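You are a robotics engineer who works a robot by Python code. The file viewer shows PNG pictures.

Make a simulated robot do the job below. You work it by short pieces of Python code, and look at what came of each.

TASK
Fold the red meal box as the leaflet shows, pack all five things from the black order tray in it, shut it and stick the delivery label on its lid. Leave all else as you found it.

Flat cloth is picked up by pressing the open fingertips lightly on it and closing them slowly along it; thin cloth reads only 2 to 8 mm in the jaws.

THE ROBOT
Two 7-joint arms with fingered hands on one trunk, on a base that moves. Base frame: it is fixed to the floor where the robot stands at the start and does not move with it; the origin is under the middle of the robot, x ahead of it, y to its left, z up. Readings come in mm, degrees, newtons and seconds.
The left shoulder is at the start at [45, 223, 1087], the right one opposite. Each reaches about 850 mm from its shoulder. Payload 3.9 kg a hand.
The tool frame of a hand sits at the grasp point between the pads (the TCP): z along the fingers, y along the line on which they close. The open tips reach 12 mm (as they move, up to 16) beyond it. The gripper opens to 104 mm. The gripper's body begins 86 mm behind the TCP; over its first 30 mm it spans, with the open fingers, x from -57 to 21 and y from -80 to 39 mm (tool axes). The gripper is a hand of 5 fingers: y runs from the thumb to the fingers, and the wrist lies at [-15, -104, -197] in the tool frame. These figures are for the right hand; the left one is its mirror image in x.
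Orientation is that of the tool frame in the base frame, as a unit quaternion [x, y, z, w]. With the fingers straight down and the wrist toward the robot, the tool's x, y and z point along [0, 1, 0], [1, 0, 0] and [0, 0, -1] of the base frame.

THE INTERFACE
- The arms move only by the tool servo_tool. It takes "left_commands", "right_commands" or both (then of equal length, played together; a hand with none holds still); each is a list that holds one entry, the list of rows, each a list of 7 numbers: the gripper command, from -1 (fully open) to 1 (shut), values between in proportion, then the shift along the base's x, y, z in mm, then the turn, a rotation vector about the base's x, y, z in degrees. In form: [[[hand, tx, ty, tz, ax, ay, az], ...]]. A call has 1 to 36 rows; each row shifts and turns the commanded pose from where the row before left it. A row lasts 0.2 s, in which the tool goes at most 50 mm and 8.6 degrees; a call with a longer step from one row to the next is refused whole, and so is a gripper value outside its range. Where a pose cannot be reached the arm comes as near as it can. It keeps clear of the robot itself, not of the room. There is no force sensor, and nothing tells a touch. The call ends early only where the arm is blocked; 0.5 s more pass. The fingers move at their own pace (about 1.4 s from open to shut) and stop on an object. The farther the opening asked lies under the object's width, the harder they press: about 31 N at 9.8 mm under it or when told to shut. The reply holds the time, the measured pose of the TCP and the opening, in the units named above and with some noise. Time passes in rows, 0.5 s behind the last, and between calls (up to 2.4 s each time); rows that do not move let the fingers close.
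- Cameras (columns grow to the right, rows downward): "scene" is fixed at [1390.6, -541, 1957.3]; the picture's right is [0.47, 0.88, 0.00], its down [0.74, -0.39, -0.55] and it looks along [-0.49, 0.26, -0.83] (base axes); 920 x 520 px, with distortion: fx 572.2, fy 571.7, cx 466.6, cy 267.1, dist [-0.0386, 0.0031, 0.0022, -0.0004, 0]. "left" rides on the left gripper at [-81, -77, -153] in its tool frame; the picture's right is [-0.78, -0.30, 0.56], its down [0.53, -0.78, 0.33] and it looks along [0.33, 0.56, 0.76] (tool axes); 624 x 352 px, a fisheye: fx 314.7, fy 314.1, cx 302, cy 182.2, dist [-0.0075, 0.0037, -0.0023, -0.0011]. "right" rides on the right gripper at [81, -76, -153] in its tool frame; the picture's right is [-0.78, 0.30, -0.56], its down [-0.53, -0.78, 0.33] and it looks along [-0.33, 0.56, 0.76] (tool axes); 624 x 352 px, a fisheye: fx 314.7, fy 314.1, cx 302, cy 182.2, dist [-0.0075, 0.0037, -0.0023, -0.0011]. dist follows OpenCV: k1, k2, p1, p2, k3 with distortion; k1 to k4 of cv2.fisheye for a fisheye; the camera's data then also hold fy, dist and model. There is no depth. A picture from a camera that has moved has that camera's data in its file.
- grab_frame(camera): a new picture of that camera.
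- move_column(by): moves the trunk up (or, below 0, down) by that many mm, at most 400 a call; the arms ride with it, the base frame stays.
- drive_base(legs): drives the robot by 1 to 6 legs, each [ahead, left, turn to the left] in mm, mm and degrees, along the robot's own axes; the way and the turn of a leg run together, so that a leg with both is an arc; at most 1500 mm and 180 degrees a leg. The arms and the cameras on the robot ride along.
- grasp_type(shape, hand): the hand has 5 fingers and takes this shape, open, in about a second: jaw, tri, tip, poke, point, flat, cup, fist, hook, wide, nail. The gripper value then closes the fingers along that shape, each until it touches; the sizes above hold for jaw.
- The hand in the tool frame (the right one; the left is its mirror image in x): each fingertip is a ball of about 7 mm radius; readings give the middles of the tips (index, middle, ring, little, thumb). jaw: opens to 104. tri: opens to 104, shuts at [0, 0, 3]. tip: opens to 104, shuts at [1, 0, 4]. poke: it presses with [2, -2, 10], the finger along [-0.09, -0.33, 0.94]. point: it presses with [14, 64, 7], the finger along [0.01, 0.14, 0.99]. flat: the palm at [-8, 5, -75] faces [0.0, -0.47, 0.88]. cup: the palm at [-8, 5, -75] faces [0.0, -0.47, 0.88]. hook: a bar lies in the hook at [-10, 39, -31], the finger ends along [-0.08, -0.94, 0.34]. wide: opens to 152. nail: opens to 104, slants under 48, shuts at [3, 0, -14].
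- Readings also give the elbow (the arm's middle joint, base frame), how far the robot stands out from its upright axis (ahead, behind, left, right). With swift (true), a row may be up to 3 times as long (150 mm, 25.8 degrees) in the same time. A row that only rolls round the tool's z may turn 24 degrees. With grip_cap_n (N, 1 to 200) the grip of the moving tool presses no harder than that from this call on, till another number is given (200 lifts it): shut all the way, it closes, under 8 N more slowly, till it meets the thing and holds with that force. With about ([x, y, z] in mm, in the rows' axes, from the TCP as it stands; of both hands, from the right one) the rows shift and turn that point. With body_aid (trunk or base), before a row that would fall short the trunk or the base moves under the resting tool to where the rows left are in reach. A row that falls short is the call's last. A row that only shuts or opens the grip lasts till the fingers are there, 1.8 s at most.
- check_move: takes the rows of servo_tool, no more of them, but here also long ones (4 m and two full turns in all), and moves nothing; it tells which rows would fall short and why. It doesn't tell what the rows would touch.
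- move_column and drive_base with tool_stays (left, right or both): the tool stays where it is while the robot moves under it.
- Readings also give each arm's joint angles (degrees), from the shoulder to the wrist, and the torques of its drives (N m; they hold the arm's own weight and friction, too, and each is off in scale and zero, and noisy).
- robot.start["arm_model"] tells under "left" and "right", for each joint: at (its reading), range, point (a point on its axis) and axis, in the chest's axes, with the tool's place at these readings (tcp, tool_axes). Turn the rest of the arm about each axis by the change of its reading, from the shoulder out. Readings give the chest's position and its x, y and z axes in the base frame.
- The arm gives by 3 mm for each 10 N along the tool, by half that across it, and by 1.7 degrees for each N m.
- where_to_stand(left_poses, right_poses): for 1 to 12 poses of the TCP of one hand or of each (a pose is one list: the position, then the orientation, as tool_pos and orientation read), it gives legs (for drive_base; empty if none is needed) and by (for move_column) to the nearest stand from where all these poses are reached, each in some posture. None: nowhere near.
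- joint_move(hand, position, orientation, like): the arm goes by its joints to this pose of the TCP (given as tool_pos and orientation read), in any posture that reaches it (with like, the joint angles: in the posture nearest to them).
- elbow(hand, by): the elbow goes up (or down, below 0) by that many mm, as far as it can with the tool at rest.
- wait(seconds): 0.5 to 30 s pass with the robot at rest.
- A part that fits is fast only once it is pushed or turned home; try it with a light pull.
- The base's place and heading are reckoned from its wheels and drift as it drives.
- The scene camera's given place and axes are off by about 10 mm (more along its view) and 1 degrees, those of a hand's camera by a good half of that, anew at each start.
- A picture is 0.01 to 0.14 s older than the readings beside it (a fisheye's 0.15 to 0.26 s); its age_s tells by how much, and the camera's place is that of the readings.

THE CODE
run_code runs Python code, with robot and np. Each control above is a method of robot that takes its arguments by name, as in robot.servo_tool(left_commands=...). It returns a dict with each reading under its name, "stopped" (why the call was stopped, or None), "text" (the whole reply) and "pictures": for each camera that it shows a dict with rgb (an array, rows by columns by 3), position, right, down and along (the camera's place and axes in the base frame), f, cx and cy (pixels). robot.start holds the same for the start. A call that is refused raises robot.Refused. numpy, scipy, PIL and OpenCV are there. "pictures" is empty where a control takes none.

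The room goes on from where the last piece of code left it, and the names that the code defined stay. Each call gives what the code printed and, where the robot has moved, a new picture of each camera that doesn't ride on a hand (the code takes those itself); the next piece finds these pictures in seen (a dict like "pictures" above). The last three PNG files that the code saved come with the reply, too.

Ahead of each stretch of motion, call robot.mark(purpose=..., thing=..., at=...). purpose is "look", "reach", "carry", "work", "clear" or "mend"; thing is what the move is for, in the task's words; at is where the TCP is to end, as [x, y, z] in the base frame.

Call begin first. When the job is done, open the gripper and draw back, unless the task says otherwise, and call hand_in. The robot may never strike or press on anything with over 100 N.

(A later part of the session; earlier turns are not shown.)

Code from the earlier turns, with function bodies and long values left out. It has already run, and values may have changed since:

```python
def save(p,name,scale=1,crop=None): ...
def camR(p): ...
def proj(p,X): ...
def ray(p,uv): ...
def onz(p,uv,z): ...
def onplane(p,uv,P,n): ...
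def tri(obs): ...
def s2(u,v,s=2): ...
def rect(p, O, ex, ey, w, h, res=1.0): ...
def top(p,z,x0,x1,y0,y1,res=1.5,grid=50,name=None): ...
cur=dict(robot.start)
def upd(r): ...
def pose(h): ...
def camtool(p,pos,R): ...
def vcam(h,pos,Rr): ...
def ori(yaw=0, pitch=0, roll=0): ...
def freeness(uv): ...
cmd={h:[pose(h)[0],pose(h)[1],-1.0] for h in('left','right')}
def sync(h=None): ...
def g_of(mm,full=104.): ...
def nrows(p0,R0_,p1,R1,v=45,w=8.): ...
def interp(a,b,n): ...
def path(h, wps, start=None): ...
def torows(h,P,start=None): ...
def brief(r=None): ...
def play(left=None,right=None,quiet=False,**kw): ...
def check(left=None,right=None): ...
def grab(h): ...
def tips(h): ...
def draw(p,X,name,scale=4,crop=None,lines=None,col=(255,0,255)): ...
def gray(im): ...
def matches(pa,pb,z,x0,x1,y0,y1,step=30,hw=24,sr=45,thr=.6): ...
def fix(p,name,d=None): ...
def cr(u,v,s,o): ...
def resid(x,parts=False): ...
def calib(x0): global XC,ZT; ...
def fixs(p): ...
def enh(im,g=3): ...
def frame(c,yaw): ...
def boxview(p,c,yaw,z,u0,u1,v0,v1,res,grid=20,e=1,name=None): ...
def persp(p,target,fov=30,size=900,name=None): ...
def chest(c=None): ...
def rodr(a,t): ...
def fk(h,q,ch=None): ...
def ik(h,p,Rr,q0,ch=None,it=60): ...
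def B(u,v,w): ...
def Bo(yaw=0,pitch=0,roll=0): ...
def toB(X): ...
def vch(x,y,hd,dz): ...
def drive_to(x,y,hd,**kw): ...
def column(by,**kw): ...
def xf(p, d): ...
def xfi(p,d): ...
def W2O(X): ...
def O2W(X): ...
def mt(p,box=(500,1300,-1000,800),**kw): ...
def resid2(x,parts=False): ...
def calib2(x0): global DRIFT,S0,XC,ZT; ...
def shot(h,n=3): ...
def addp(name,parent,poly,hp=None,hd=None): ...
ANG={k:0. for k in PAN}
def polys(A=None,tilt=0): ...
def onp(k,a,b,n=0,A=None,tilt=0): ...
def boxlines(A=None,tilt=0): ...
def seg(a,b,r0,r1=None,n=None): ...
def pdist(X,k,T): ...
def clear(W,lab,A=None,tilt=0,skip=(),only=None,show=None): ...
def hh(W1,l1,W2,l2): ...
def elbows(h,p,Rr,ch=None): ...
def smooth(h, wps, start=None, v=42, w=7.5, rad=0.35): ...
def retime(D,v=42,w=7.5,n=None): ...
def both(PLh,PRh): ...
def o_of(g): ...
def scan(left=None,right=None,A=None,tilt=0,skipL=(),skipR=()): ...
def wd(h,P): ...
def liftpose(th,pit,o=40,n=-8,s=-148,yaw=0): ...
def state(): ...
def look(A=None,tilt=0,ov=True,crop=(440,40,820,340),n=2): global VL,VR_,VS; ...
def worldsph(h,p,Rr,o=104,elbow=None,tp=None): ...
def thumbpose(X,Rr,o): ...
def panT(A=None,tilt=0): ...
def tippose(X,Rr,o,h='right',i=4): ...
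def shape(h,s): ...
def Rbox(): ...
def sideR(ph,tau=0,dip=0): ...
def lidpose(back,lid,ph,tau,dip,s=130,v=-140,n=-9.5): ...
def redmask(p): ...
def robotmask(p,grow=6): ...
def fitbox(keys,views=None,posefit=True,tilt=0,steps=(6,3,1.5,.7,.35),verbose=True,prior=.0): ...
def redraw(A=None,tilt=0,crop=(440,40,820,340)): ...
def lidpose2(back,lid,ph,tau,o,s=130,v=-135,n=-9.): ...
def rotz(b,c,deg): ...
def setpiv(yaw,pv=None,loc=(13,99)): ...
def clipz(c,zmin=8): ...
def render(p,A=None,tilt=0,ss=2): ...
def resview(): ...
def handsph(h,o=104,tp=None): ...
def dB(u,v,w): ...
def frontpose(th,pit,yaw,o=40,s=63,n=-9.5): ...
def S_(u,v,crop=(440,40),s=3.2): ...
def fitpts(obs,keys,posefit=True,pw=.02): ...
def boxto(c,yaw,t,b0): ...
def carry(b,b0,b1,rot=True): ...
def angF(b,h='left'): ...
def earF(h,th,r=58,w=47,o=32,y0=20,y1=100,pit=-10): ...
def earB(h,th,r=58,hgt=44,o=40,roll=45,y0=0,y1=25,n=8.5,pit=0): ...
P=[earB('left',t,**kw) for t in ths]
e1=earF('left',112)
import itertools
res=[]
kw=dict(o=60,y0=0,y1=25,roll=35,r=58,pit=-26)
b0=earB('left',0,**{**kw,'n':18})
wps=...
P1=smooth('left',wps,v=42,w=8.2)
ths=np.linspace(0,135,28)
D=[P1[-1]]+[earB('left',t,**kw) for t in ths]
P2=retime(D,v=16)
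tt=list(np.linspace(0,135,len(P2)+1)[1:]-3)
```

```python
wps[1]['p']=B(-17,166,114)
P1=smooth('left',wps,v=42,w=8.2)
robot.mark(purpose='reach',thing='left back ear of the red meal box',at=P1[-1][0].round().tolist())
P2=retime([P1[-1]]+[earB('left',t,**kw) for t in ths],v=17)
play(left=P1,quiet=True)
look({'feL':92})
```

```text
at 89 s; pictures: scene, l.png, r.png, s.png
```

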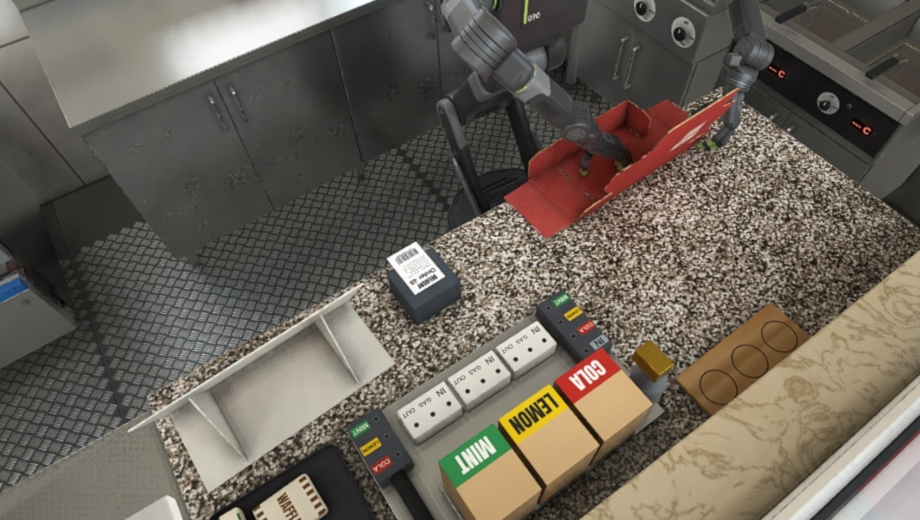

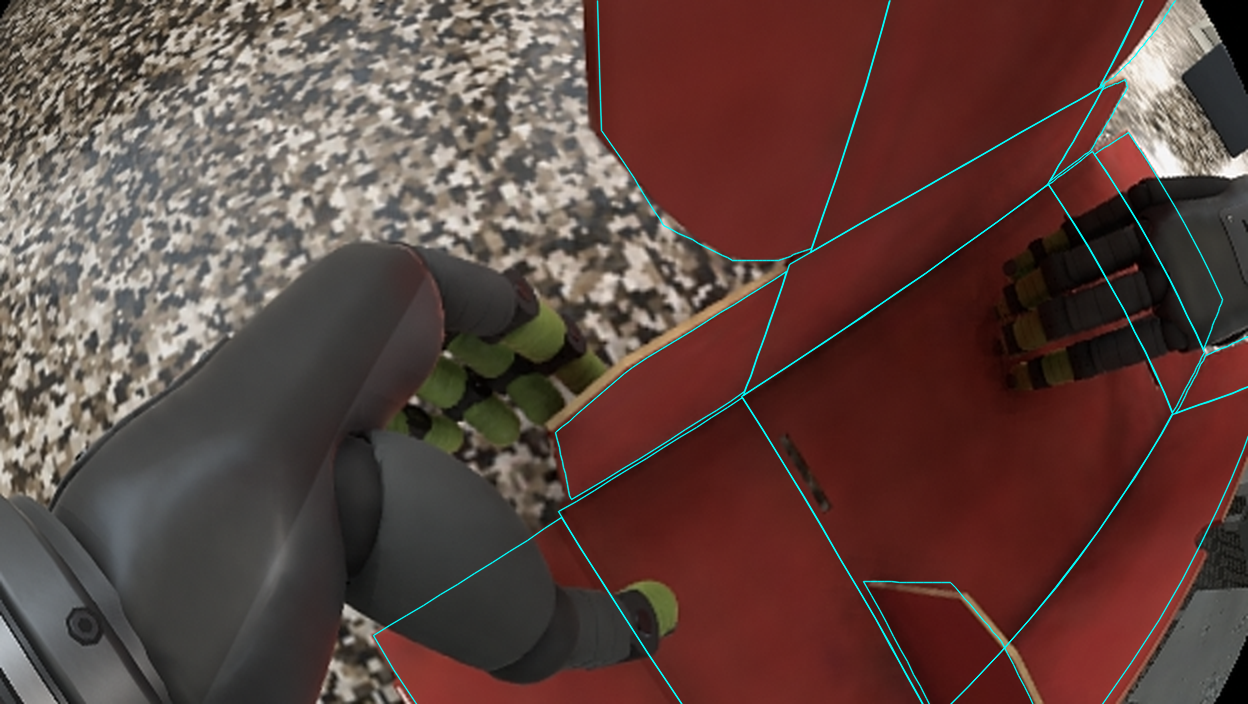

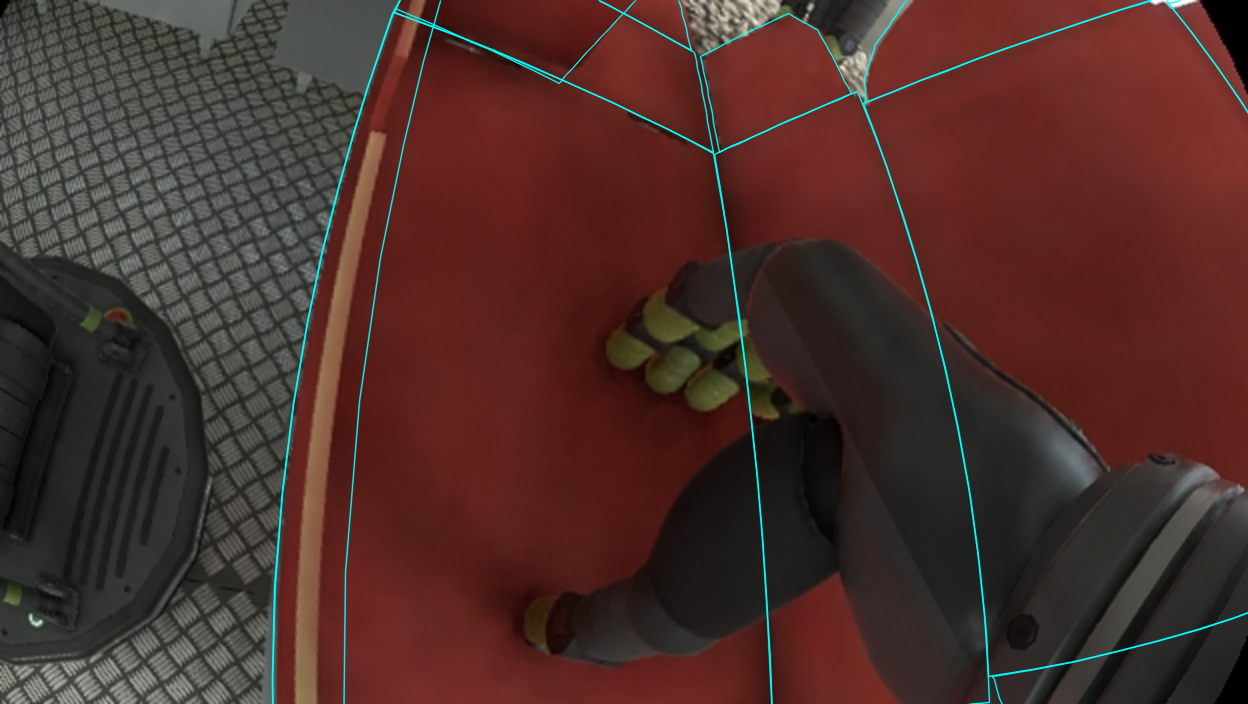

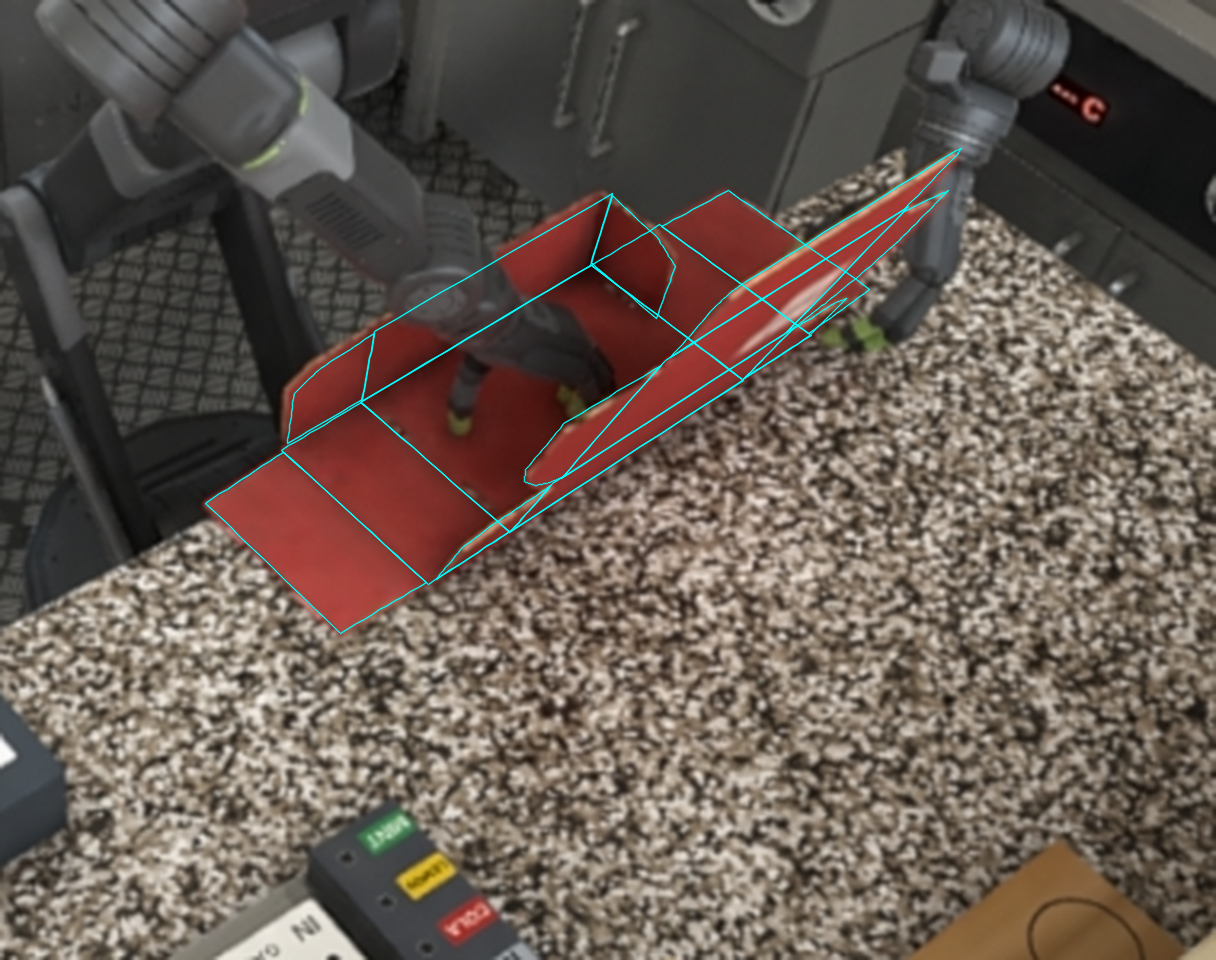

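```python
ANG['front']=86.5; ANG['feL']=93
robot.mark(purpose='work',thing='left back ear of the red meal box',at=P2[-1][0].round().tolist())
play(left=P2)
look({'beL':135})
```

```text
left [638.4 357.2 951.7] err [-1.1  0.8  1.5] ang [-0.1 -0.3 -0.1] open 60.1 jaw q [73.7, 58.6, -91.1, 125.1, 52.9, -50.9, 110.8]
right [647.5 213.2 894.4] err [-0.2  3.1  8.2] ang [ 0.6 -0.5  0.1] open 78.2 jaw q [110.3, 21.7, -143.7, 106.9, -65.1, 4.0, 161.8]
t 92.6 base [243.5, 230.7, 2.7] trunk [-339.0, 53.0] chest [214.3, 230.8, 1223.9]
at 93 s; pictures: scene, l.png, r.png, s.png
```

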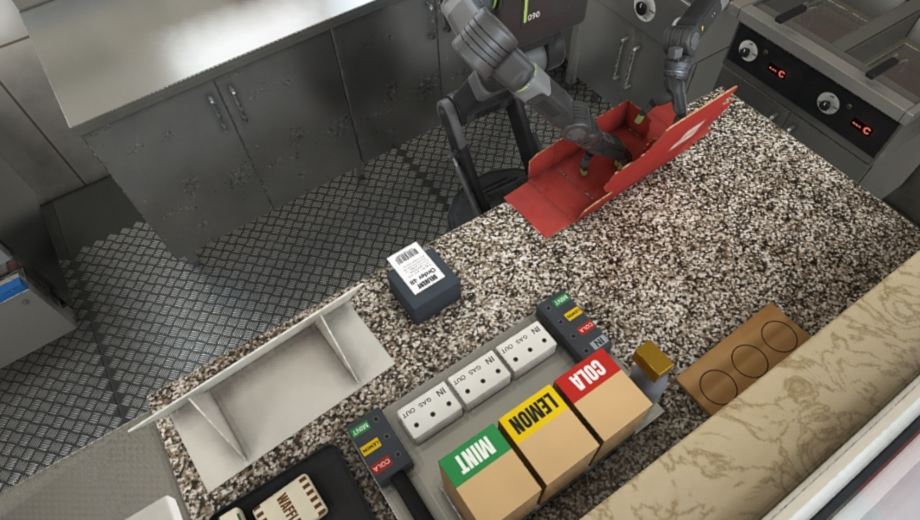

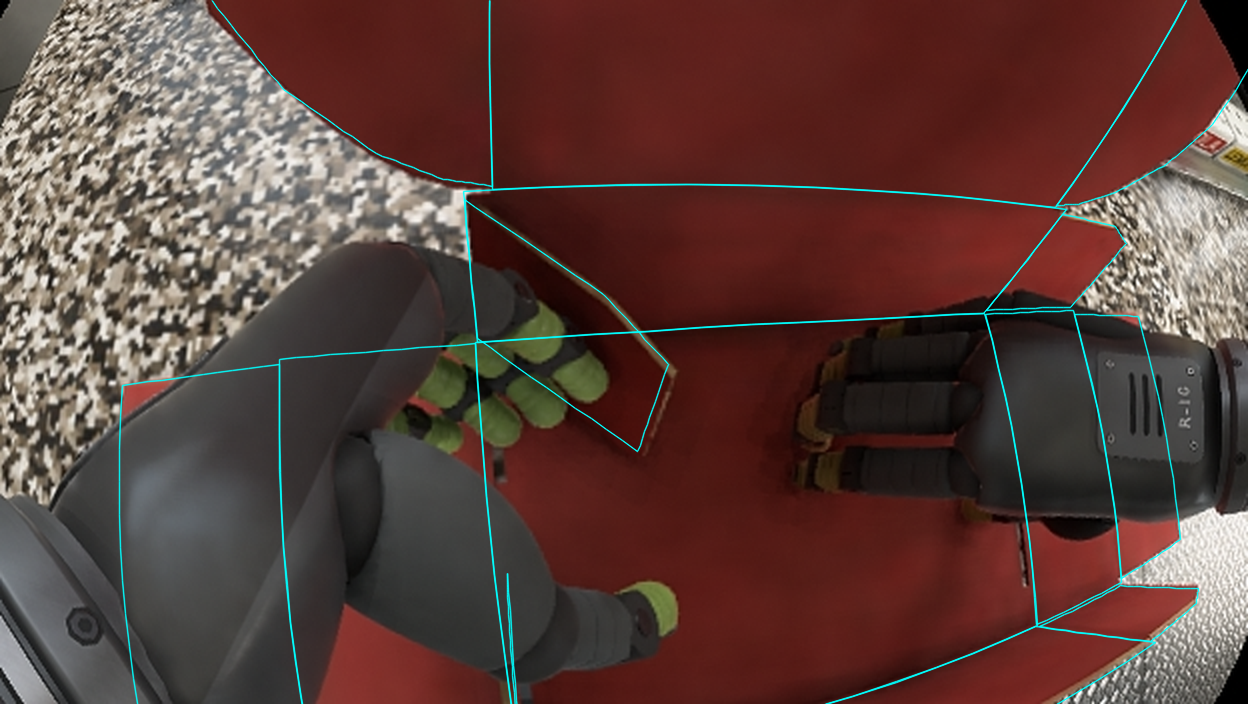

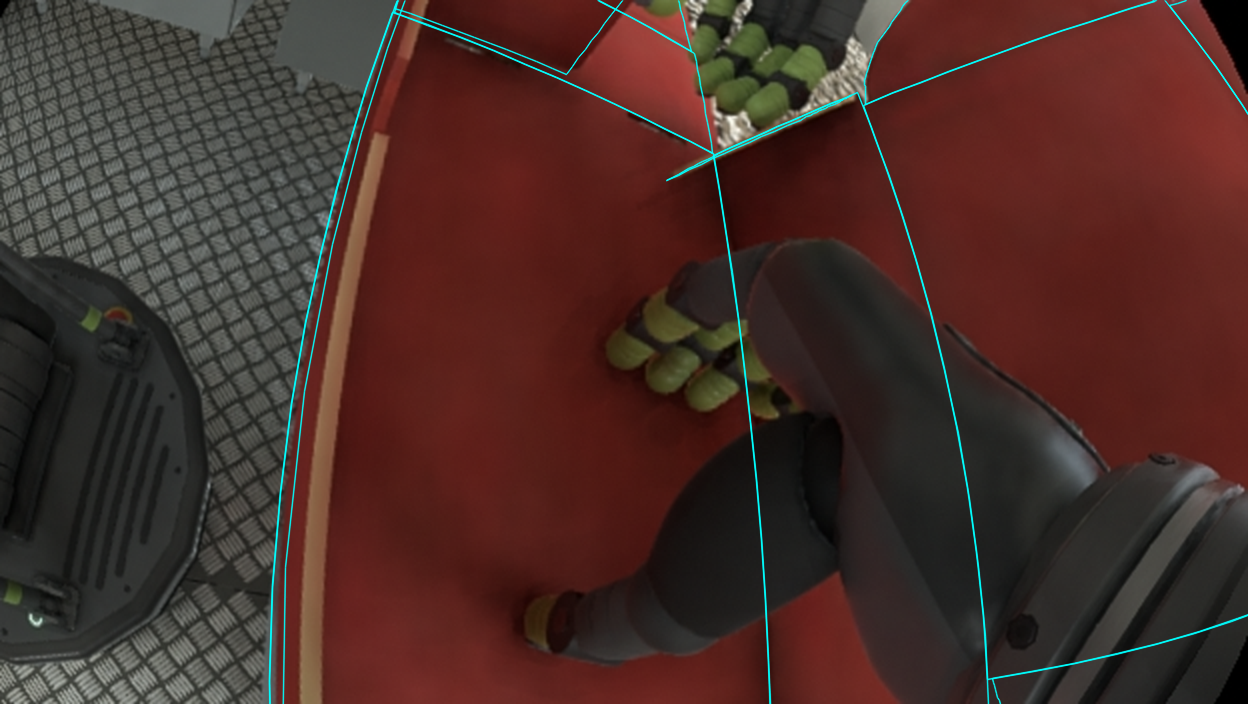

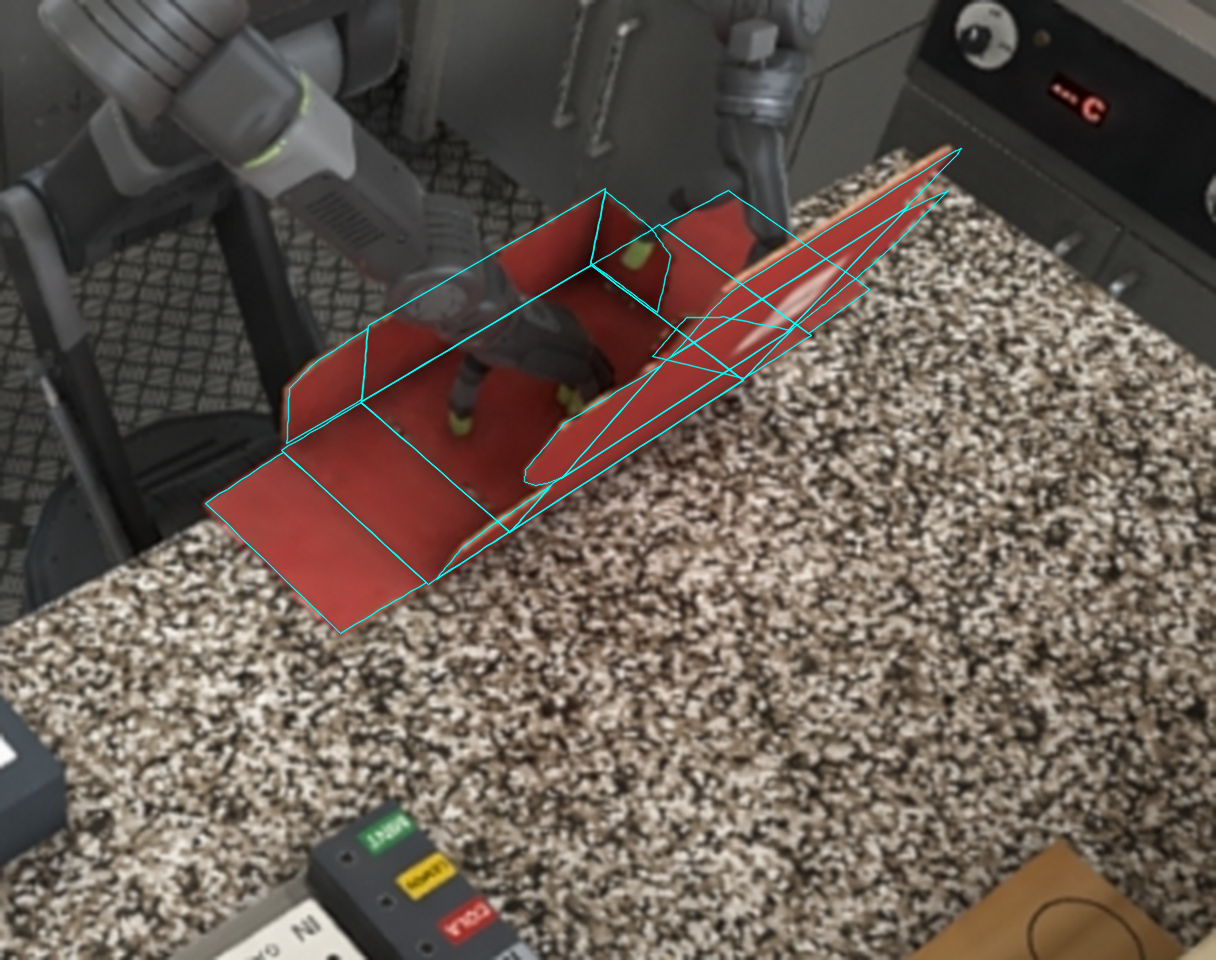

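```python
ANG['beL']=92; ANG['back']=73
def sideA(h,ph,ui=-68,ue=-42,r=58,p0=92,p1=65,y0=20,o0=100,o1=88,gap=0):
    s=1 if h=='left' else -1; k=ph/90; ps=0.0
    t=np.radians(ph); rr=85+r
    n=10.5+gap+2*k
    v=133+rr*np.cos(t)+n*np.sin(t)-3*k**3; w=1.5+rr*np.sin(t)-n*np.cos(t)
    u=ui+(ue-ui)*np.clip((ph-55)/35,0,1)
    Rr=Bo(-s*(y0+(90-y0)*k),p0+(p1-p0)*k); o=o0+(o1-o0)*k
    return [tippose(B(u,s*v,w),Rr,o,h,0),Rr,g_of(o)]
def sideB(h,ps,ue=-42,r0=58,r1=52,tw0=42,tw1=38,tv=142.5):
    s=1 if h=='left' else -1; t=np.radians(ps); k=np.clip((ps-90)/90,0,1); r=r0+(r1-r0)*k
    F=np.array([130,86.5])+r*np.array([-np.sin(t),np.cos(t)])+12.5*np.array([np.cos(t),np.sin(t)])
    T=np.array([tv,tw0+(tw1-tw0)*k]); d=F-T; dist=np.linalg.norm(d)
    pit=np.degrees(np.arctan2(d[1],-d[0])); pit=min(pit,65+ (0 if ps<25 else 0)); o=min(104,dist-15)
    Rr=Bo(-s*90,pit)
    return [tippose(B(ue,s*F[0],F[1]),Rr,o,h,0),Rr,g_of(o)]
phs=[0,10,20,30,40,50,60,70,80,90]
P=[sideA('left',p) for p in phs]
scan(left=P,A=[{'sideL':p} for p in phs],skipL=[('tip0','inL')]); print(wd('left',P))
pss=[0,15,30,45,60,75,90,105,120,135,150,165,180]
P=[sideB('left',p) for p in pss]
scan(left=P,A=[{'sideL':90,'inL':p} for p in pss],skipL=[('tip0','inL'),('tip1','inL'),('tip2','inL'),('tip4','sideL')]); print(wd('left',P))
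for b in P: print(round(o_of(b[2])),toB(b[0]+b[1].apply([0,-8-o_of(b[2])/2,3])).round(), np.degrees(np.arccos(-b[1].apply([0,0,1])[2])).round())
```

```text
0 l [-67, 282, -66] (0.0, 'f1', 'inL') tab 19 hh (271.2, 'tip0', 'f0')
1 l [-69, 283, -40] (1.6, 'f0', 'inL') tab 21 hh (266.9, 'tip0', 'f0')
2 l [-70, 280, -15] (2.5, 'f0', 'inL') tab 29 hh (260.6, 'tip0', 'f0')
3 l [-71, 273, 9] (3.3, 'f0', 'inL') tab 32 hh (252.4, 'tip0', 'f0')
4 l [-71, 263, 32] (4.3, 'f0', 'inL') tab 33 hh (242.4, 'tip0', 'f0')
5 l [-71, 249, 52] (5.2, 'f0', 'inL') tab 32 hh (230.7, 'tip0', 'f0')
6 l [-66, 232, 69] (6.0, 'f0', 'inL') tab 31 hh (215.9, 'tip0', 'f0')
7 l [-56, 213, 83] (6.4, 'tip1', 'inL') tab 33 hh (196.2, 'tip1', 'f0')
8 l [-46, 191, 93] (3.7, 'tip1', 'inL') tab 38 hh (175.0, 'tip1', 'f0')
9 l [-36, 167, 100] (0.7, 'tip1', 'inL') tab 46 hh (152.2, 'tip1', 'f0')
[543, 516, 492, 470, 452, 437, 428, 427, 432, 443]
0 l [-36, 167, 100] (5.8, 'f1', 'inL') tab 46 hh (152.2, 'tip1', 'f0')
1 l [-36, 152, 100] (6.8, 'f1', 'inL') tab 45 hh (140.0, 'tip1', 'f0')
2 l [-36, 137, 97] (7.5, 'f1', 'inL') tab 42 hh (125.2, 'tip1', 'palm')
3 l [-36, 123, 91] (6.2, 'tip4', 'feL') tab 37 hh (110.2, 'tip1', 'palm')
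4 l [-36, 117, 86] (6.1, 'tip4', 'feL') tab 37 hh (96.0, 'tip1', 'palm')
5 l [-36, 112, 80] (6.0, 'tip4', 'feL') tab 37 hh (82.1, 'tip2', 'f0')
6 l [-36, 109, 73] (5.9, 'tip4', 'feL') tab 37 hh (70.3, 'tip2', 'f0')
7 l [-36, 108, 66] (5.8, 'tip4', 'feL') tab 36 hh (62.7, 'tip2', 'f0')
8 l [-36, 110, 58] (5.4, 'thumb', 'sideL') tab 36 hh (59.8, 'tip2', 'f0')
9 l [-36, 113, 52] (4.8, 'thumb', 'sideL') tab 35 hh (62.6, 'f2', 'f0')
10 l [-36, 117, 46] (4.3, 'thumb', 'sideL') tab 35 hh (64.8, 'f2', 'f0')
11 l [-36, 123, 42] (3.7, 'thumb', 'sideL') tab 33 hh (63.1, 'f2', 'f0')
12 l [-36, 129, 40] (1.4, 'tip4', 'inL') tab 29 hh (64.3, 'f2', 'f0')
[443, 438, 436, 436, 418, 402, 388, 377, 368, 361, 357, 355, 354]
88 [-36. 186.  52.] 65.0
90 [-36. 172.  51.] 65.0
91 [-36. 157.  47.] 65.0
89 [-36. 143.  42.] 65.0
86 [-36. 143.  42.] 56.0
82 [-36. 143.  42.] 48.0
76 [-36. 143.  42.] 39.0
68 [-36. 143.  42.] 31.0
58 [-36. 143.  41.] 23.0
47 [-36. 143.  41.] 15.0
36 [-36. 143.  40.] 8.0
23 [-36. 142.  39.] 0.0
10 [-36. 142.  39.] 8.0
at 93 s; pictures: none, as the robot has not moved
```

```python
c1=earB('left',108,**kw)
s0=sideA('left',0,gap=9)
wps=[dict(p=c1[0]+[0,0,14],R=c1[1],r=12),dict(p=B(0,185,112),R=Bo(10,-5,-28),r=35),dict(p=B(-85,300,85),R=Bo(-12,50,-10),g=g_of(90),r=50),dict(p=s0[0]+dB(-52,14,25),R=Bo(-20,88),g=s0[2],r=30),dict(p=s0[0]+dB(-25,4,-3),R=s0[1],r=10),dict(p=s0[0],R=s0[1])]
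P1=smooth('left',wps,v=46,w=8.3)
scan(left=P1,A=[{'beL':115},{'beL':100},{'beL':95}]); print(wd('left',P1))
D=[P1[-1]]+[sideA('left',p) for p in np.linspace(0,90,31)]
P2=retime(D,v=24,w=7)
P3=retime([P2[-1]]+[sideB('left',p) for p in np.linspace(0,180,37)],v=14,w=6.5)
print(len(P1),len(P2),len(P3))
print(check(left=P1+P2)); print(check(left=P1+P2+P3))
```

```text
0 l [8, 134, 90] (14.7, 'tip4', 'feL') tab 57 hh (111.8, 'tip0', 'f0')
1 l [4, 159, 101] (28.4, 'tip0', 'beL') tab 73 hh (139.5, 'tip0', 'f0')
2 l [-3, 181, 107] (46.0, 'tip4', 'feL') tab 85 hh (163.8, 'tip0', 'f0')
3 l [-12, 201, 107] (60.8, 'tip4', 'feL') tab 91 hh (183.6, 'tip0', 'f0')
4 l [-25, 218, 104] (74.8, 'tip4', 'feL') tab 92 hh (200.7, 'tip0', 'f0')
5 l [-37, 235, 100] (74.3, 'tip4', 'inL') tab 87 hh (217.5, 'tip0', 'f0')
6 l [-50, 252, 96] (64.2, 'tip4', 'inL') tab 84 hh (234.7, 'tip0', 'f0')
7 l [-62, 269, 92] (55.7, 'tip4', 'inL') tab 84 hh (251.8, 'tip0', 'f0')
8 l [-74, 282, 84] (46.3, 'tip4', 'inL') tab 82 hh (266.0, 'tip0', 'f0')
9 l [-84, 293, 70] (36.4, 'tip4', 'inL') tab 80 hh (276.1, 'tip0', 'f0')
10 l [-93, 298, 51] (31.4, 'tip4', 'inL') tab 78 hh (281.6, 'tip0', 'f0')
11 l [-100, 298, 25] (41.3, 'tip4', 'inL') tab 75 hh (283.1, 'tip0', 'f0')
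12 l [-107, 297, -3] (39.4, 'tip1', 'inL') tab 64 hh (286.0, 'tip0', 'f0')
13 l [-114, 296, -31] (21.7, 'tip1', 'inL') tab 62 hh (291.6, 'tip0', 'f0')
14 l [-106, 291, -64] (11.9, 'tip1', 'inL') tab 56 hh (291.4, 'tip0', 'f0')
15 l [-67, 282, -75] (9.0, 'f1', 'inL') tab 19 hh (273.2, 'tip0', 'f0')
[315, 288, 261, 235, 213, 201, 200, 210, 233, 267, 310, 362, 416, 471, 529, 551]
16 12 15
left hand would fall short: row 5, 6, 7, 8, 9, 10, 11 (row 5: joint 4 at its end (1 is at the shoulder); short by 22.0 mm and 8.0 degrees; another posture of the arm reaches the last pose; with body_aid the robot looks for a place from which the rows are in reach)
left fingertips at the last pose, as now bent (base frame): [[570.0, 397.0, 1012.0], [587.0, 400.0, 1012.0], [603.0, 406.0, 1015.0], [617.0, 418.0, 1021.0], [571.0, 430.0, 945.0]]
left hand would fall short: row 4, 5, 6, 7, 8, 9, 10, 11, 12, 13, 14, 20, 21, 22, 23, 24, 25, 26, 27, 28, 29, 30, 31, 32, 33, 34, 35, 36 (row 4: joint 4 at its end (1 is at the shoulder); short by 22.0 mm and 8.0 degrees; another posture of the arm reaches the last pose; with body_aid the robot looks for a place from which the rows are in reach)
left fingertips at the last pose, as now bent (base frame): [[579.0, 343.0, 911.0], [596.0, 346.0, 911.0], [613.0, 347.0, 915.0], [628.0, 347.0, 927.0], [573.0, 417.0, 923.0]]
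at 93 s; pictures: scene
```

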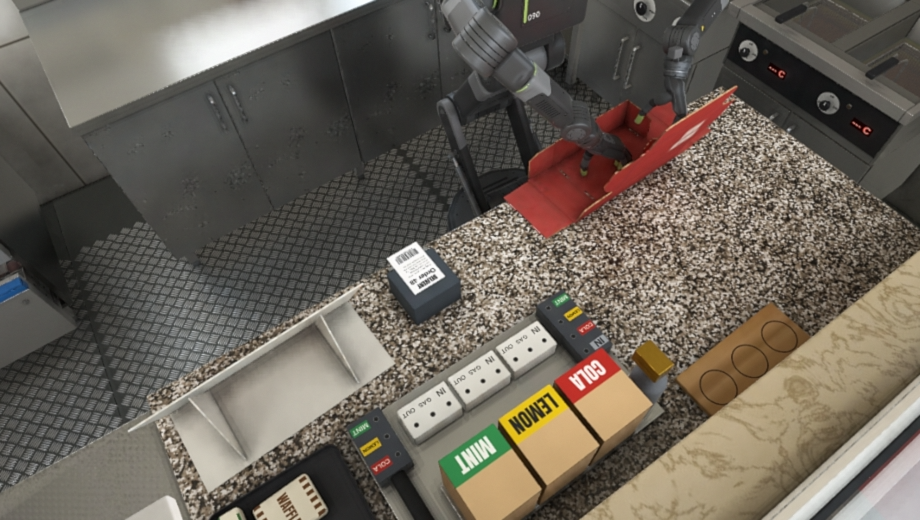

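```python
am=robot.start['arm_model']
print([j['range'] for j in am['left']['joints']] if 'joints' in am['left'] else am['left'])
wps=[dict(p=c1[0]+[0,0,14],R=c1[1],r=12),dict(p=B(5,190,108),R=Bo(0,-5,-32),r=35),dict(p=B(-65,300,75),R=Bo(-40,45,-15),g=g_of(90),r=50),dict(p=s0[0]+dB(-52,14,25),R=Bo(-25,88),g=s0[2],r=30),dict(p=s0[0]+dB(-25,4,-3),R=s0[1],r=10),dict(p=s0[0],R=s0[1])]
P1=smooth('left',wps,v=46,w=8.3)
scan(left=P1,A=[{'beL':115},{'beL':100},{'beL':95}]); print(wd('left',P1))
print(check(left=P1+P2))
```

```text
{'at': [95.84, 33.11, -43.18, 100.04, 60.16, -115.3, 46.86], 'range': [[-66.0, 170.0], [-23.0, 147.0], [-147.0, 147.0], [2.0, 144.0], [-164.0, 164.0], [-115.0, 115.0], [-172.0, 172.0]], 'point': [[37.7, 153.7, 0.4], [37.7, 223.2, 0.4], [119.6, 276.9, 8.9], [316.6, 390.7, 44.1], [348.2, 335.6, 119.8], [378.3, 200.0, 271.4], [416.6, 200.0, 231.9]], 'axis': [[0.0, -1.0, 0.0001], [-0.1037, 0.0001, 0.9946], [-0.8331, -0.5463, -0.0868], [0.4671, -0.6108, -0.6393], [-0.1464, 0.6596, -0.7372], [-0.5239, -0.6839, -0.5078], [-0.696, 0.0001, 0.718]], 'slides': [False, False, False, False, False, False, False], 'tcp': [506.3, 185.0, 88.6], 'tool_axes': [[0.0, 1.0, -0.0001], [0.9923, 0.0, 0.1237], [0.1237, -0.0001, -0.9923]]}
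0 l [8, 134, 89] (14.2, 'tip4', 'feL') tab 55 hh (110.6, 'tip0', 'f0')
1 l [7, 160, 98] (25.0, 'tip0', 'beL') tab 69 hh (136.7, 'tip0', 'f0')
2 l [3, 184, 103] (43.0, 'tip0', 'beL') tab 79 hh (159.5, 'tip0', 'f0')
3 l [-5, 204, 103] (62.4, 'tip0', 'beL') tab 84 hh (177.5, 'tip0', 'f0')
4 l [-15, 222, 99] (78.8, 'tip0', 'beL') tab 85 hh (192.4, 'tip0', 'f0')
5 l [-26, 238, 93] (69.0, 'tip4', 'inL') tab 78 hh (206.7, 'tip0', 'f0')
6 l [-37, 255, 88] (57.7, 'tip4', 'inL') tab 73 hh (221.7, 'tip0', 'f0')
7 l [-47, 271, 82] (45.6, 'tip4', 'inL') tab 69 hh (236.5, 'tip0', 'f0')
8 l [-58, 284, 73] (31.8, 'tip4', 'inL') tab 65 hh (249.1, 'tip0', 'f0')
9 l [-69, 293, 59] (20.0, 'tip4', 'inL') tab 63 hh (259.1, 'tip0', 'f0')
10 l [-79, 298, 42] (20.0, 'tip4', 'inL') tab 66 hh (266.3, 'tip0', 'f0')
11 l [-88, 298, 23] (34.0, 'tip4', 'inL') tab 63 hh (271.1, 'tip0', 'f0')
12 l [-96, 298, 3] (42.0, 'tip1', 'inL') tab 54 hh (276.4, 'tip0', 'f0')
13 l [-105, 297, -18] (25.8, 'tip1', 'inL') tab 52 hh (283.4, 'tip0', 'f0')
14 l [-112, 296, -38] (15.4, 'tip1', 'inL') tab 56 hh (290.9, 'tip0', 'f0')
15 l [-105, 291, -64] (11.4, 'tip1', 'inL') tab 54 hh (291.4, 'tip0', 'f0')
16 l [-67, 282, -75] (9.0, 'f1', 'inL') tab 19 hh (273.2, 'tip0', 'f0')
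[319, 304, 290, 278, 270, 270, 278, 292, 310, 331, 356, 384, 416, 451, 489, 531, 551]
every row is in reach
left fingertips at the last pose, as now bent (base frame): [[570.0, 397.0, 1012.0], [587.0, 400.0, 1012.0], [603.0, 405.0, 1015.0], [616.0, 418.0, 1021.0], [571.0, 430.0, 945.0]]
at 93 s; pictures: scene
```

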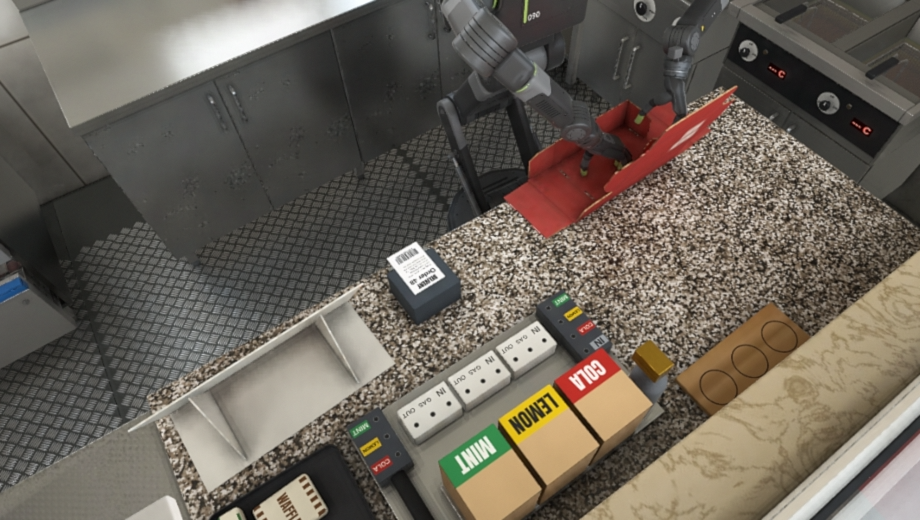

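```python
print(check(left=P1+P2+P3))
q=np.array(cur['left_joint angles'])
for i,b in enumerate(P1+P2+P3):
    q,e,pts=ik('left',b[0],b[1],q)
    if i%3==0 or e>1: print(i,q.round(),round(e,1),'elbow',pts[3].round(),'wrist',pts[5].round())
```

```text
every row is in reach
left fingertips at the last pose, as now bent (base frame): [[579.0, 343.0, 912.0], [595.0, 346.0, 912.0], [612.0, 347.0, 915.0], [628.0, 347.0, 927.0], [573.0, 417.0, 923.0]]
0 [ 72.  66. -85. 127.  62. -50.  95.] 0.0 elbow [ 371.  753. 1176.] wrist [ 545.  507. 1143.]
3 [ 68.  84. -86. 135.  47. -34.  81.] 0.0 elbow [ 277.  781. 1203.] wrist [ 481.  566. 1138.]
6 [  81.   99. -118.  135.  -45.  -10.  140.] 0.2 elbow [ 189.  780. 1220.] wrist [ 406.  624. 1077.]
7 [ 42. 100. -90. 132. -94. -24. 172.] 34.2 elbow [ 201.  780. 1251.] wrist [ 385.  643. 1053.]
8 [  -1.  101.  -59.  129. -101.  -44.  172.] 33.0 elbow [ 237.  781. 1267.] wrist [ 364.  656. 1022.]
9 [ -22.   98.  -46.  124. -106.  -57.  172.] 15.9 elbow [ 250.  783. 1247.] wrist [344. 662. 986.]
10 [ -17.   90.  -53.  119. -112.  -64.  172.] 2.1 elbow [ 231.  783. 1204.] wrist [325. 660. 944.]
12 [   6.   75.  -84.  105. -116.  -84.  163.] 0.0 elbow [ 237.  767. 1119.] wrist [297. 636. 853.]
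15 [   0.   48.  -77.   72. -122. -107.  160.] 0.1 elbow [233. 687. 991.] wrist [298. 589. 712.]
18 [  10.   55.  -85.   79. -120. -101.  163.] 0.1 elbow [ 265.  713. 1022.] wrist [342. 610. 747.]
21 [  34.   68. -109.   94. -124.  -93.  170.] 0.1 elbow [ 298.  756. 1105.] wrist [369. 654. 829.]
22 [  47.   71. -121.   97. -126.  -90.  172.] 5.0 elbow [ 310.  763. 1131.] wrist [385. 662. 854.]
23 [  64.   71. -136.  100. -127.  -88.  172.] 15.1 elbow [ 329.  764. 1156.] wrist [403. 667. 878.]
24 [  78.   68. -147.  102. -127.  -86.  172.] 34.8 elbow [ 352.  761. 1180.] wrist [437. 665. 905.]
25 [  85.   68. -147.  103. -130.  -81.  172.] 66.0 elbow [ 359.  760. 1195.] wrist [474. 660. 933.]
26 [  92.   65. -147.  103. -132.  -79.  172.] 97.1 elbow [ 374.  755. 1210.] wrist [512. 649. 962.]
27 [  97.   61. -147.  103. -133.  -77.  172.] 126.0 elbow [ 396.  745. 1226.] wrist [549. 633. 989.]
28 [ 101.   55. -147.  101. -133.  -78.  172.] 151.2 elbow [ 422.  729. 1242.] wrist [ 584.  611. 1014.]
29 [ 100.   54. -147.  102. -132.  -77.  172.] 143.1 elbow [ 431.  723. 1242.] wrist [ 585.  598. 1012.]
30 [  99.   51. -147.  102. -130.  -76.  172.] 133.4 elbow [ 441.  715. 1239.] wrist [ 585.  585. 1006.]
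31 [  98.   49. -147.  102. -128.  -76.  172.] 123.1 elbow [ 452.  707. 1235.] wrist [585. 573. 998.]
32 [ 100.   49. -147.  104. -128.  -70.  172.] 127.5 elbow [ 452.  706. 1244.] wrist [ 586.  564. 1012.]
33 [ 105.   50. -147.  108. -128.  -62.  172.] 142.2 elbow [ 447.  709. 1261.] wrist [ 586.  555. 1041.]
34 [ 109.   50. -147.  112. -128.  -55.  172.] 158.5 elbow [ 443.  708. 1279.] wrist [ 586.  542. 1070.]
35 [ 114.   49. -147.  115. -127.  -47.  172.] 175.6 elbow [ 441.  705. 1298.] wrist [ 583.  527. 1099.]
36 [ 119.   47. -147.  119. -126.  -41.  172.] 191.7 elbow [ 441.  698. 1318.] wrist [ 580.  509. 1125.]
37 [ 123.   44. -147.  122. -123.  -35.  172.] 205.0 elbow [ 444.  687. 1338.] wrist [ 574.  490. 1148.]
38 [ 126.   41. -147.  124. -119.  -30.  172.] 214.2 elbow [ 449.  672. 1357.] wrist [ 568.  470. 1165.]
39 [ 128.   36. -147.  126. -115.  -25.  172.] 219.6 elbow [ 455.  652. 1376.] wrist [ 562.  450. 1179.]
40 [ 131.   32. -147.  127. -111.  -21.  172.] 222.2 elbow [ 461.  629. 1394.] wrist [ 556.  429. 1188.]
41 [ 133.   26. -147.  128. -107.  -18.  172.] 223.5 elbow [ 467.  602. 1411.] wrist [ 550.  408. 1194.]
42 [ 134.   20. -147.  128. -103.  -15.  172.] 225.2 elbow [ 472.  571. 1426.] wrist [ 544.  387. 1197.]
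43 [ 136.   14. -147.  129.  -99.  -13.  172.] 228.7 elbow [ 474.  536. 1440.] wrist [ 536.  366. 1198.]
at 93 s; pictures: scene
```

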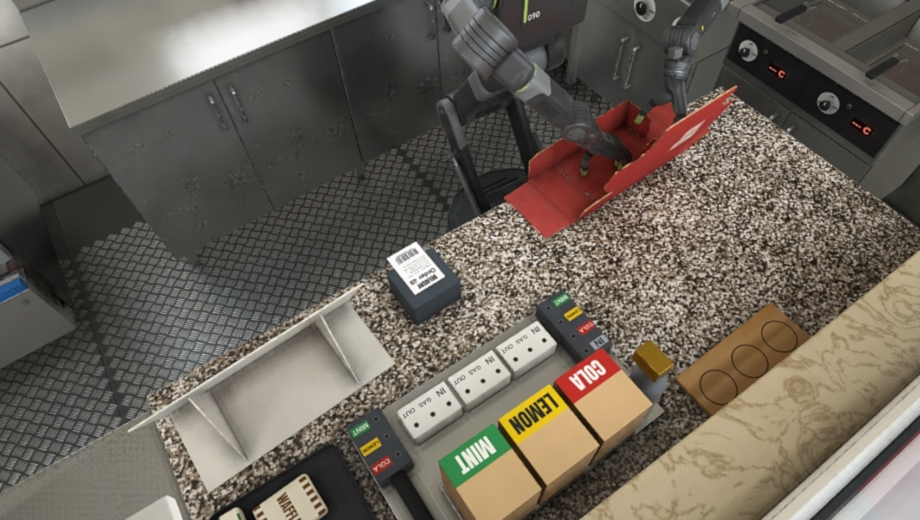

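```python
robot.mark(purpose='reach',thing='left side wall of the red meal box',at=P1[-1][0].round().tolist())
play(left=P1)
print(cur['left_elbow'] if 'left_elbow' in cur else [k for k in cur if 'elbow' in k])
print(check(left=P2+P3))
look()
```

```text
left [523.4 524.3 802.9] err [-2.4 -0.5 -2.2] ang [ 0.  -0.4 -0.3] open 96.0 jaw q [10.5, 43.0, -88.5, 64.2, 66.7, 111.9, -19.3]
right [647.4 213.6 894.5] err [-0.3  3.5  8.3] ang [ 0.4 -0.4 -0.1] open 82.4 jaw q [110.6, 21.2, -144.0, 106.8, -64.4, 4.0, 161.6]
t 99.9 base [243.5, 230.7, 2.7] trunk [-339.0, 53.0] chest [213.9, 231.1, 1223.7]
[277.7, 663.6, 976.2]
every row is in reach
left fingertips at the last pose, as now bent (base frame): [[582.0, 323.0, 910.0], [599.0, 326.0, 909.0], [614.0, 328.0, 913.0], [630.0, 332.0, 930.0], [570.0, 437.0, 927.0]]
at 100 s; pictures: scene, l.png, r.png, s.png
```

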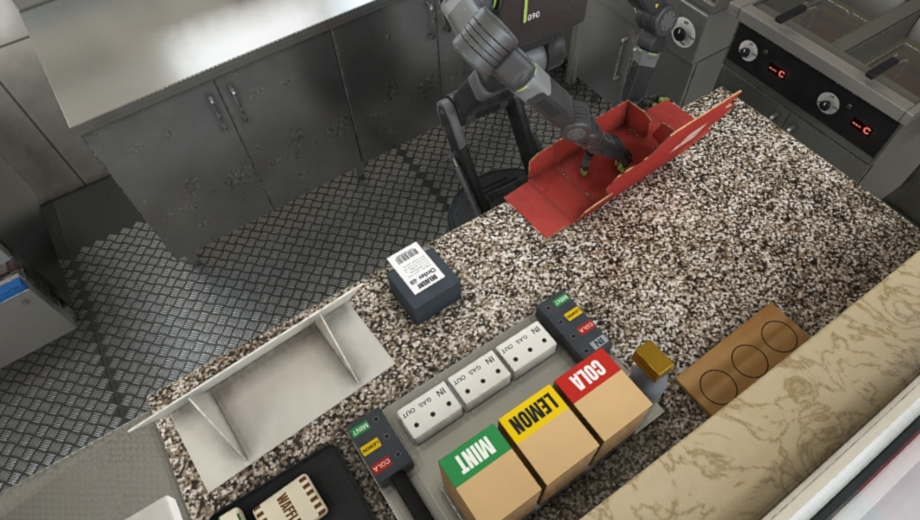

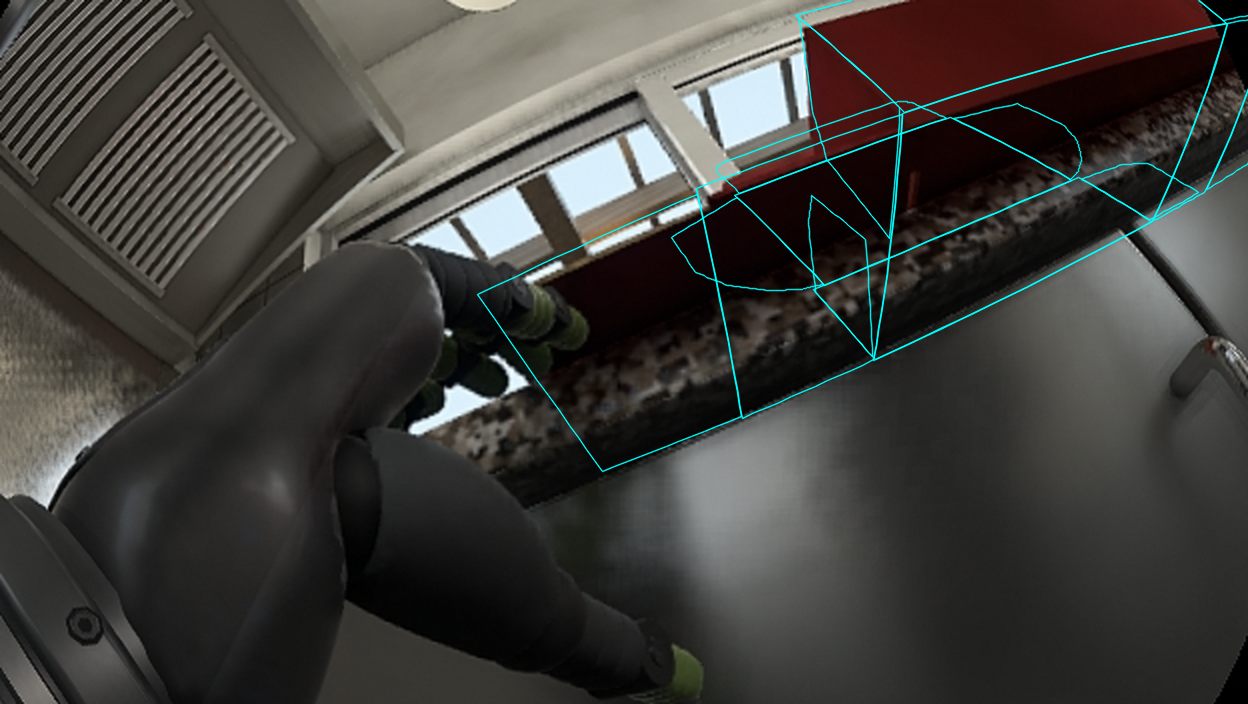

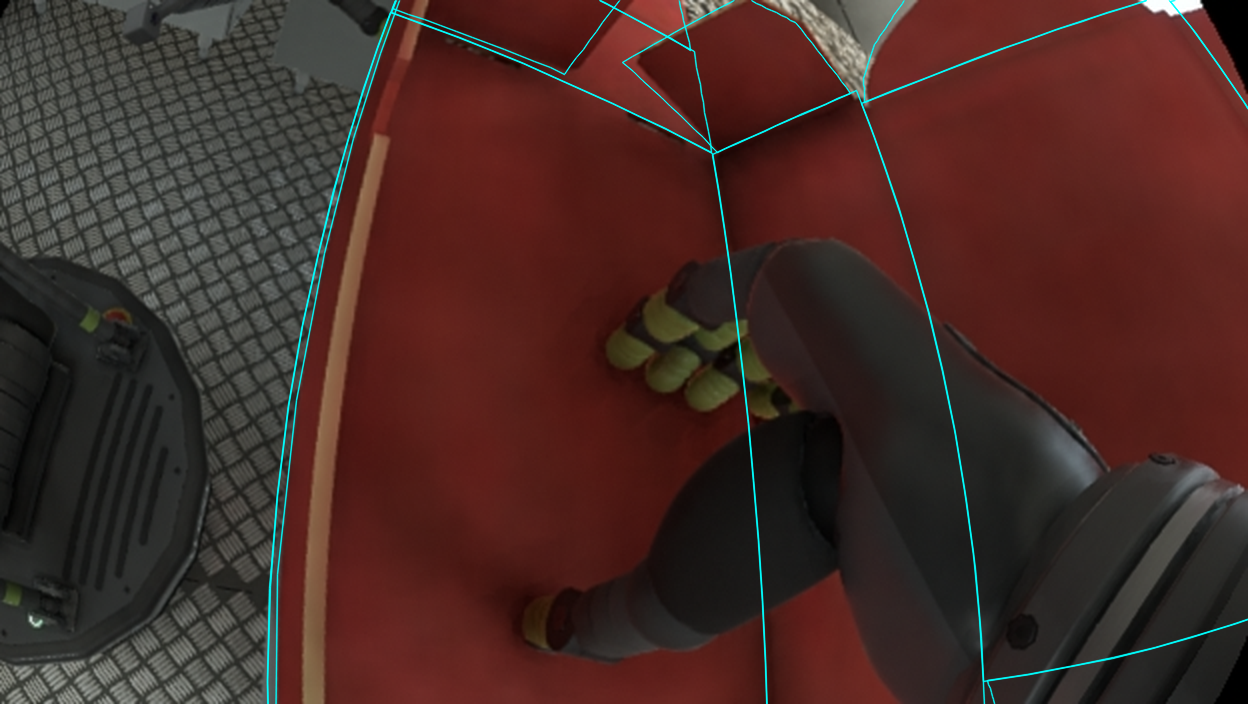

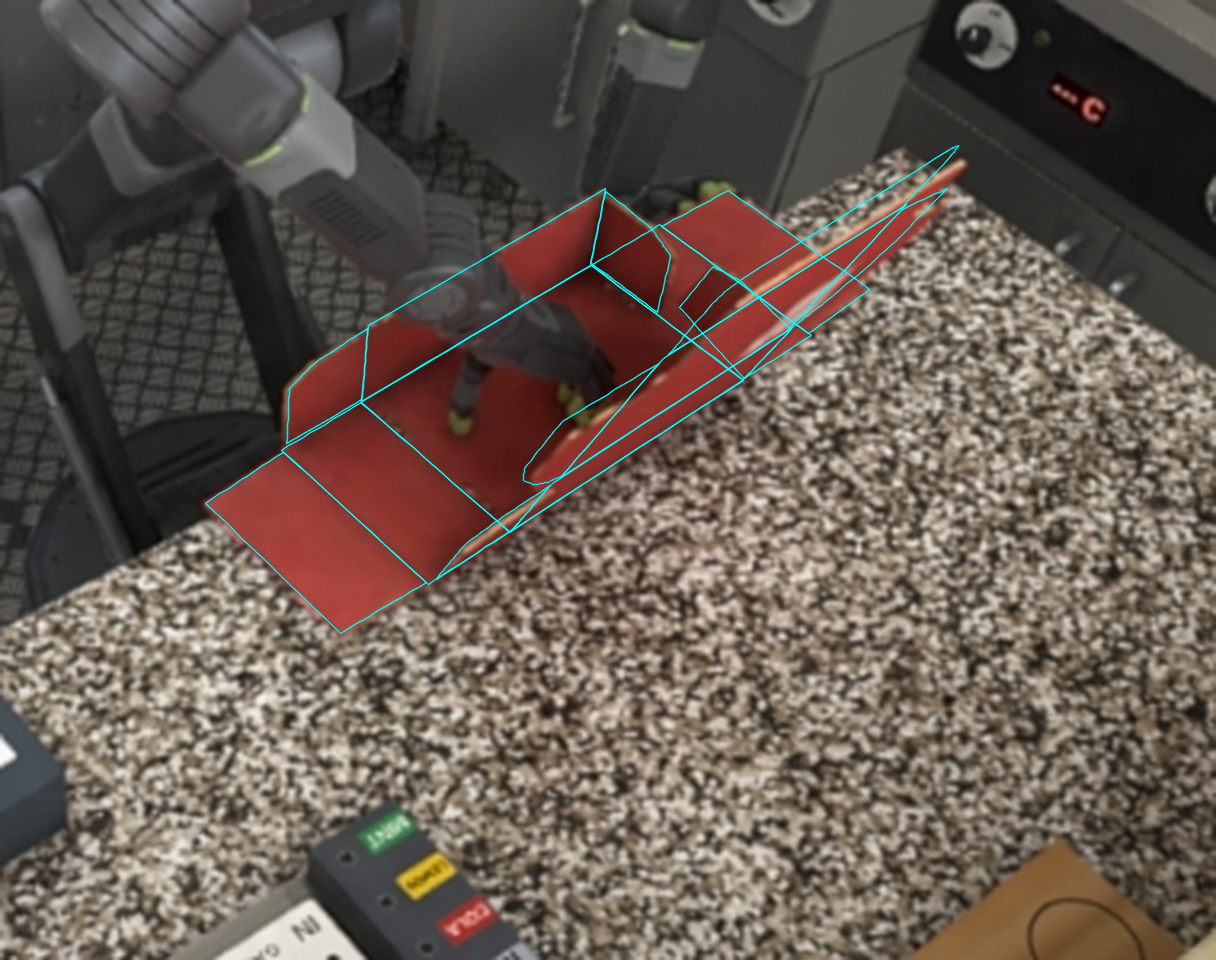

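```python
ANG['back']=70; ANG['beL']=88; ANG['feL']=91
P2=retime([cmd['left']]+[sideA('left',p) for p in np.linspace(0,90,31)],v=24,w=7)
P3a=retime([P2[-1]]+[sideB('left',p) for p in np.linspace(0,65,14)],v=14,w=6.5)
robot.mark(purpose='work',thing='left side wall of the red meal box',at=sideB('left',180)[0].round().tolist())
play(left=P2+P3a)
look({'sideL':90,'inL':65})
```

```text
left [580.5 368.1 965.5] err [-1.8  3.6  0.8] ang [0.1 0.1 0. ] open 84.1 jaw q [54.5, 66.8, -88.1, 106.0, 3.9, 45.9, 53.1]
right [647.7 213.3 893.9] err [-0.   3.2  7.7] ang [ 0.7 -0.7 -0. ] open 82.0 jaw q [110.4, 21.8, -143.7, 107.0, -64.6, 3.9, 161.2]
t 104.1 base [243.5, 230.8, 2.7] trunk [-339.0, 53.0] chest [214.7, 232.4, 1225.2]
at 104 s; pictures: scene, l.png, r.png, s.png
```

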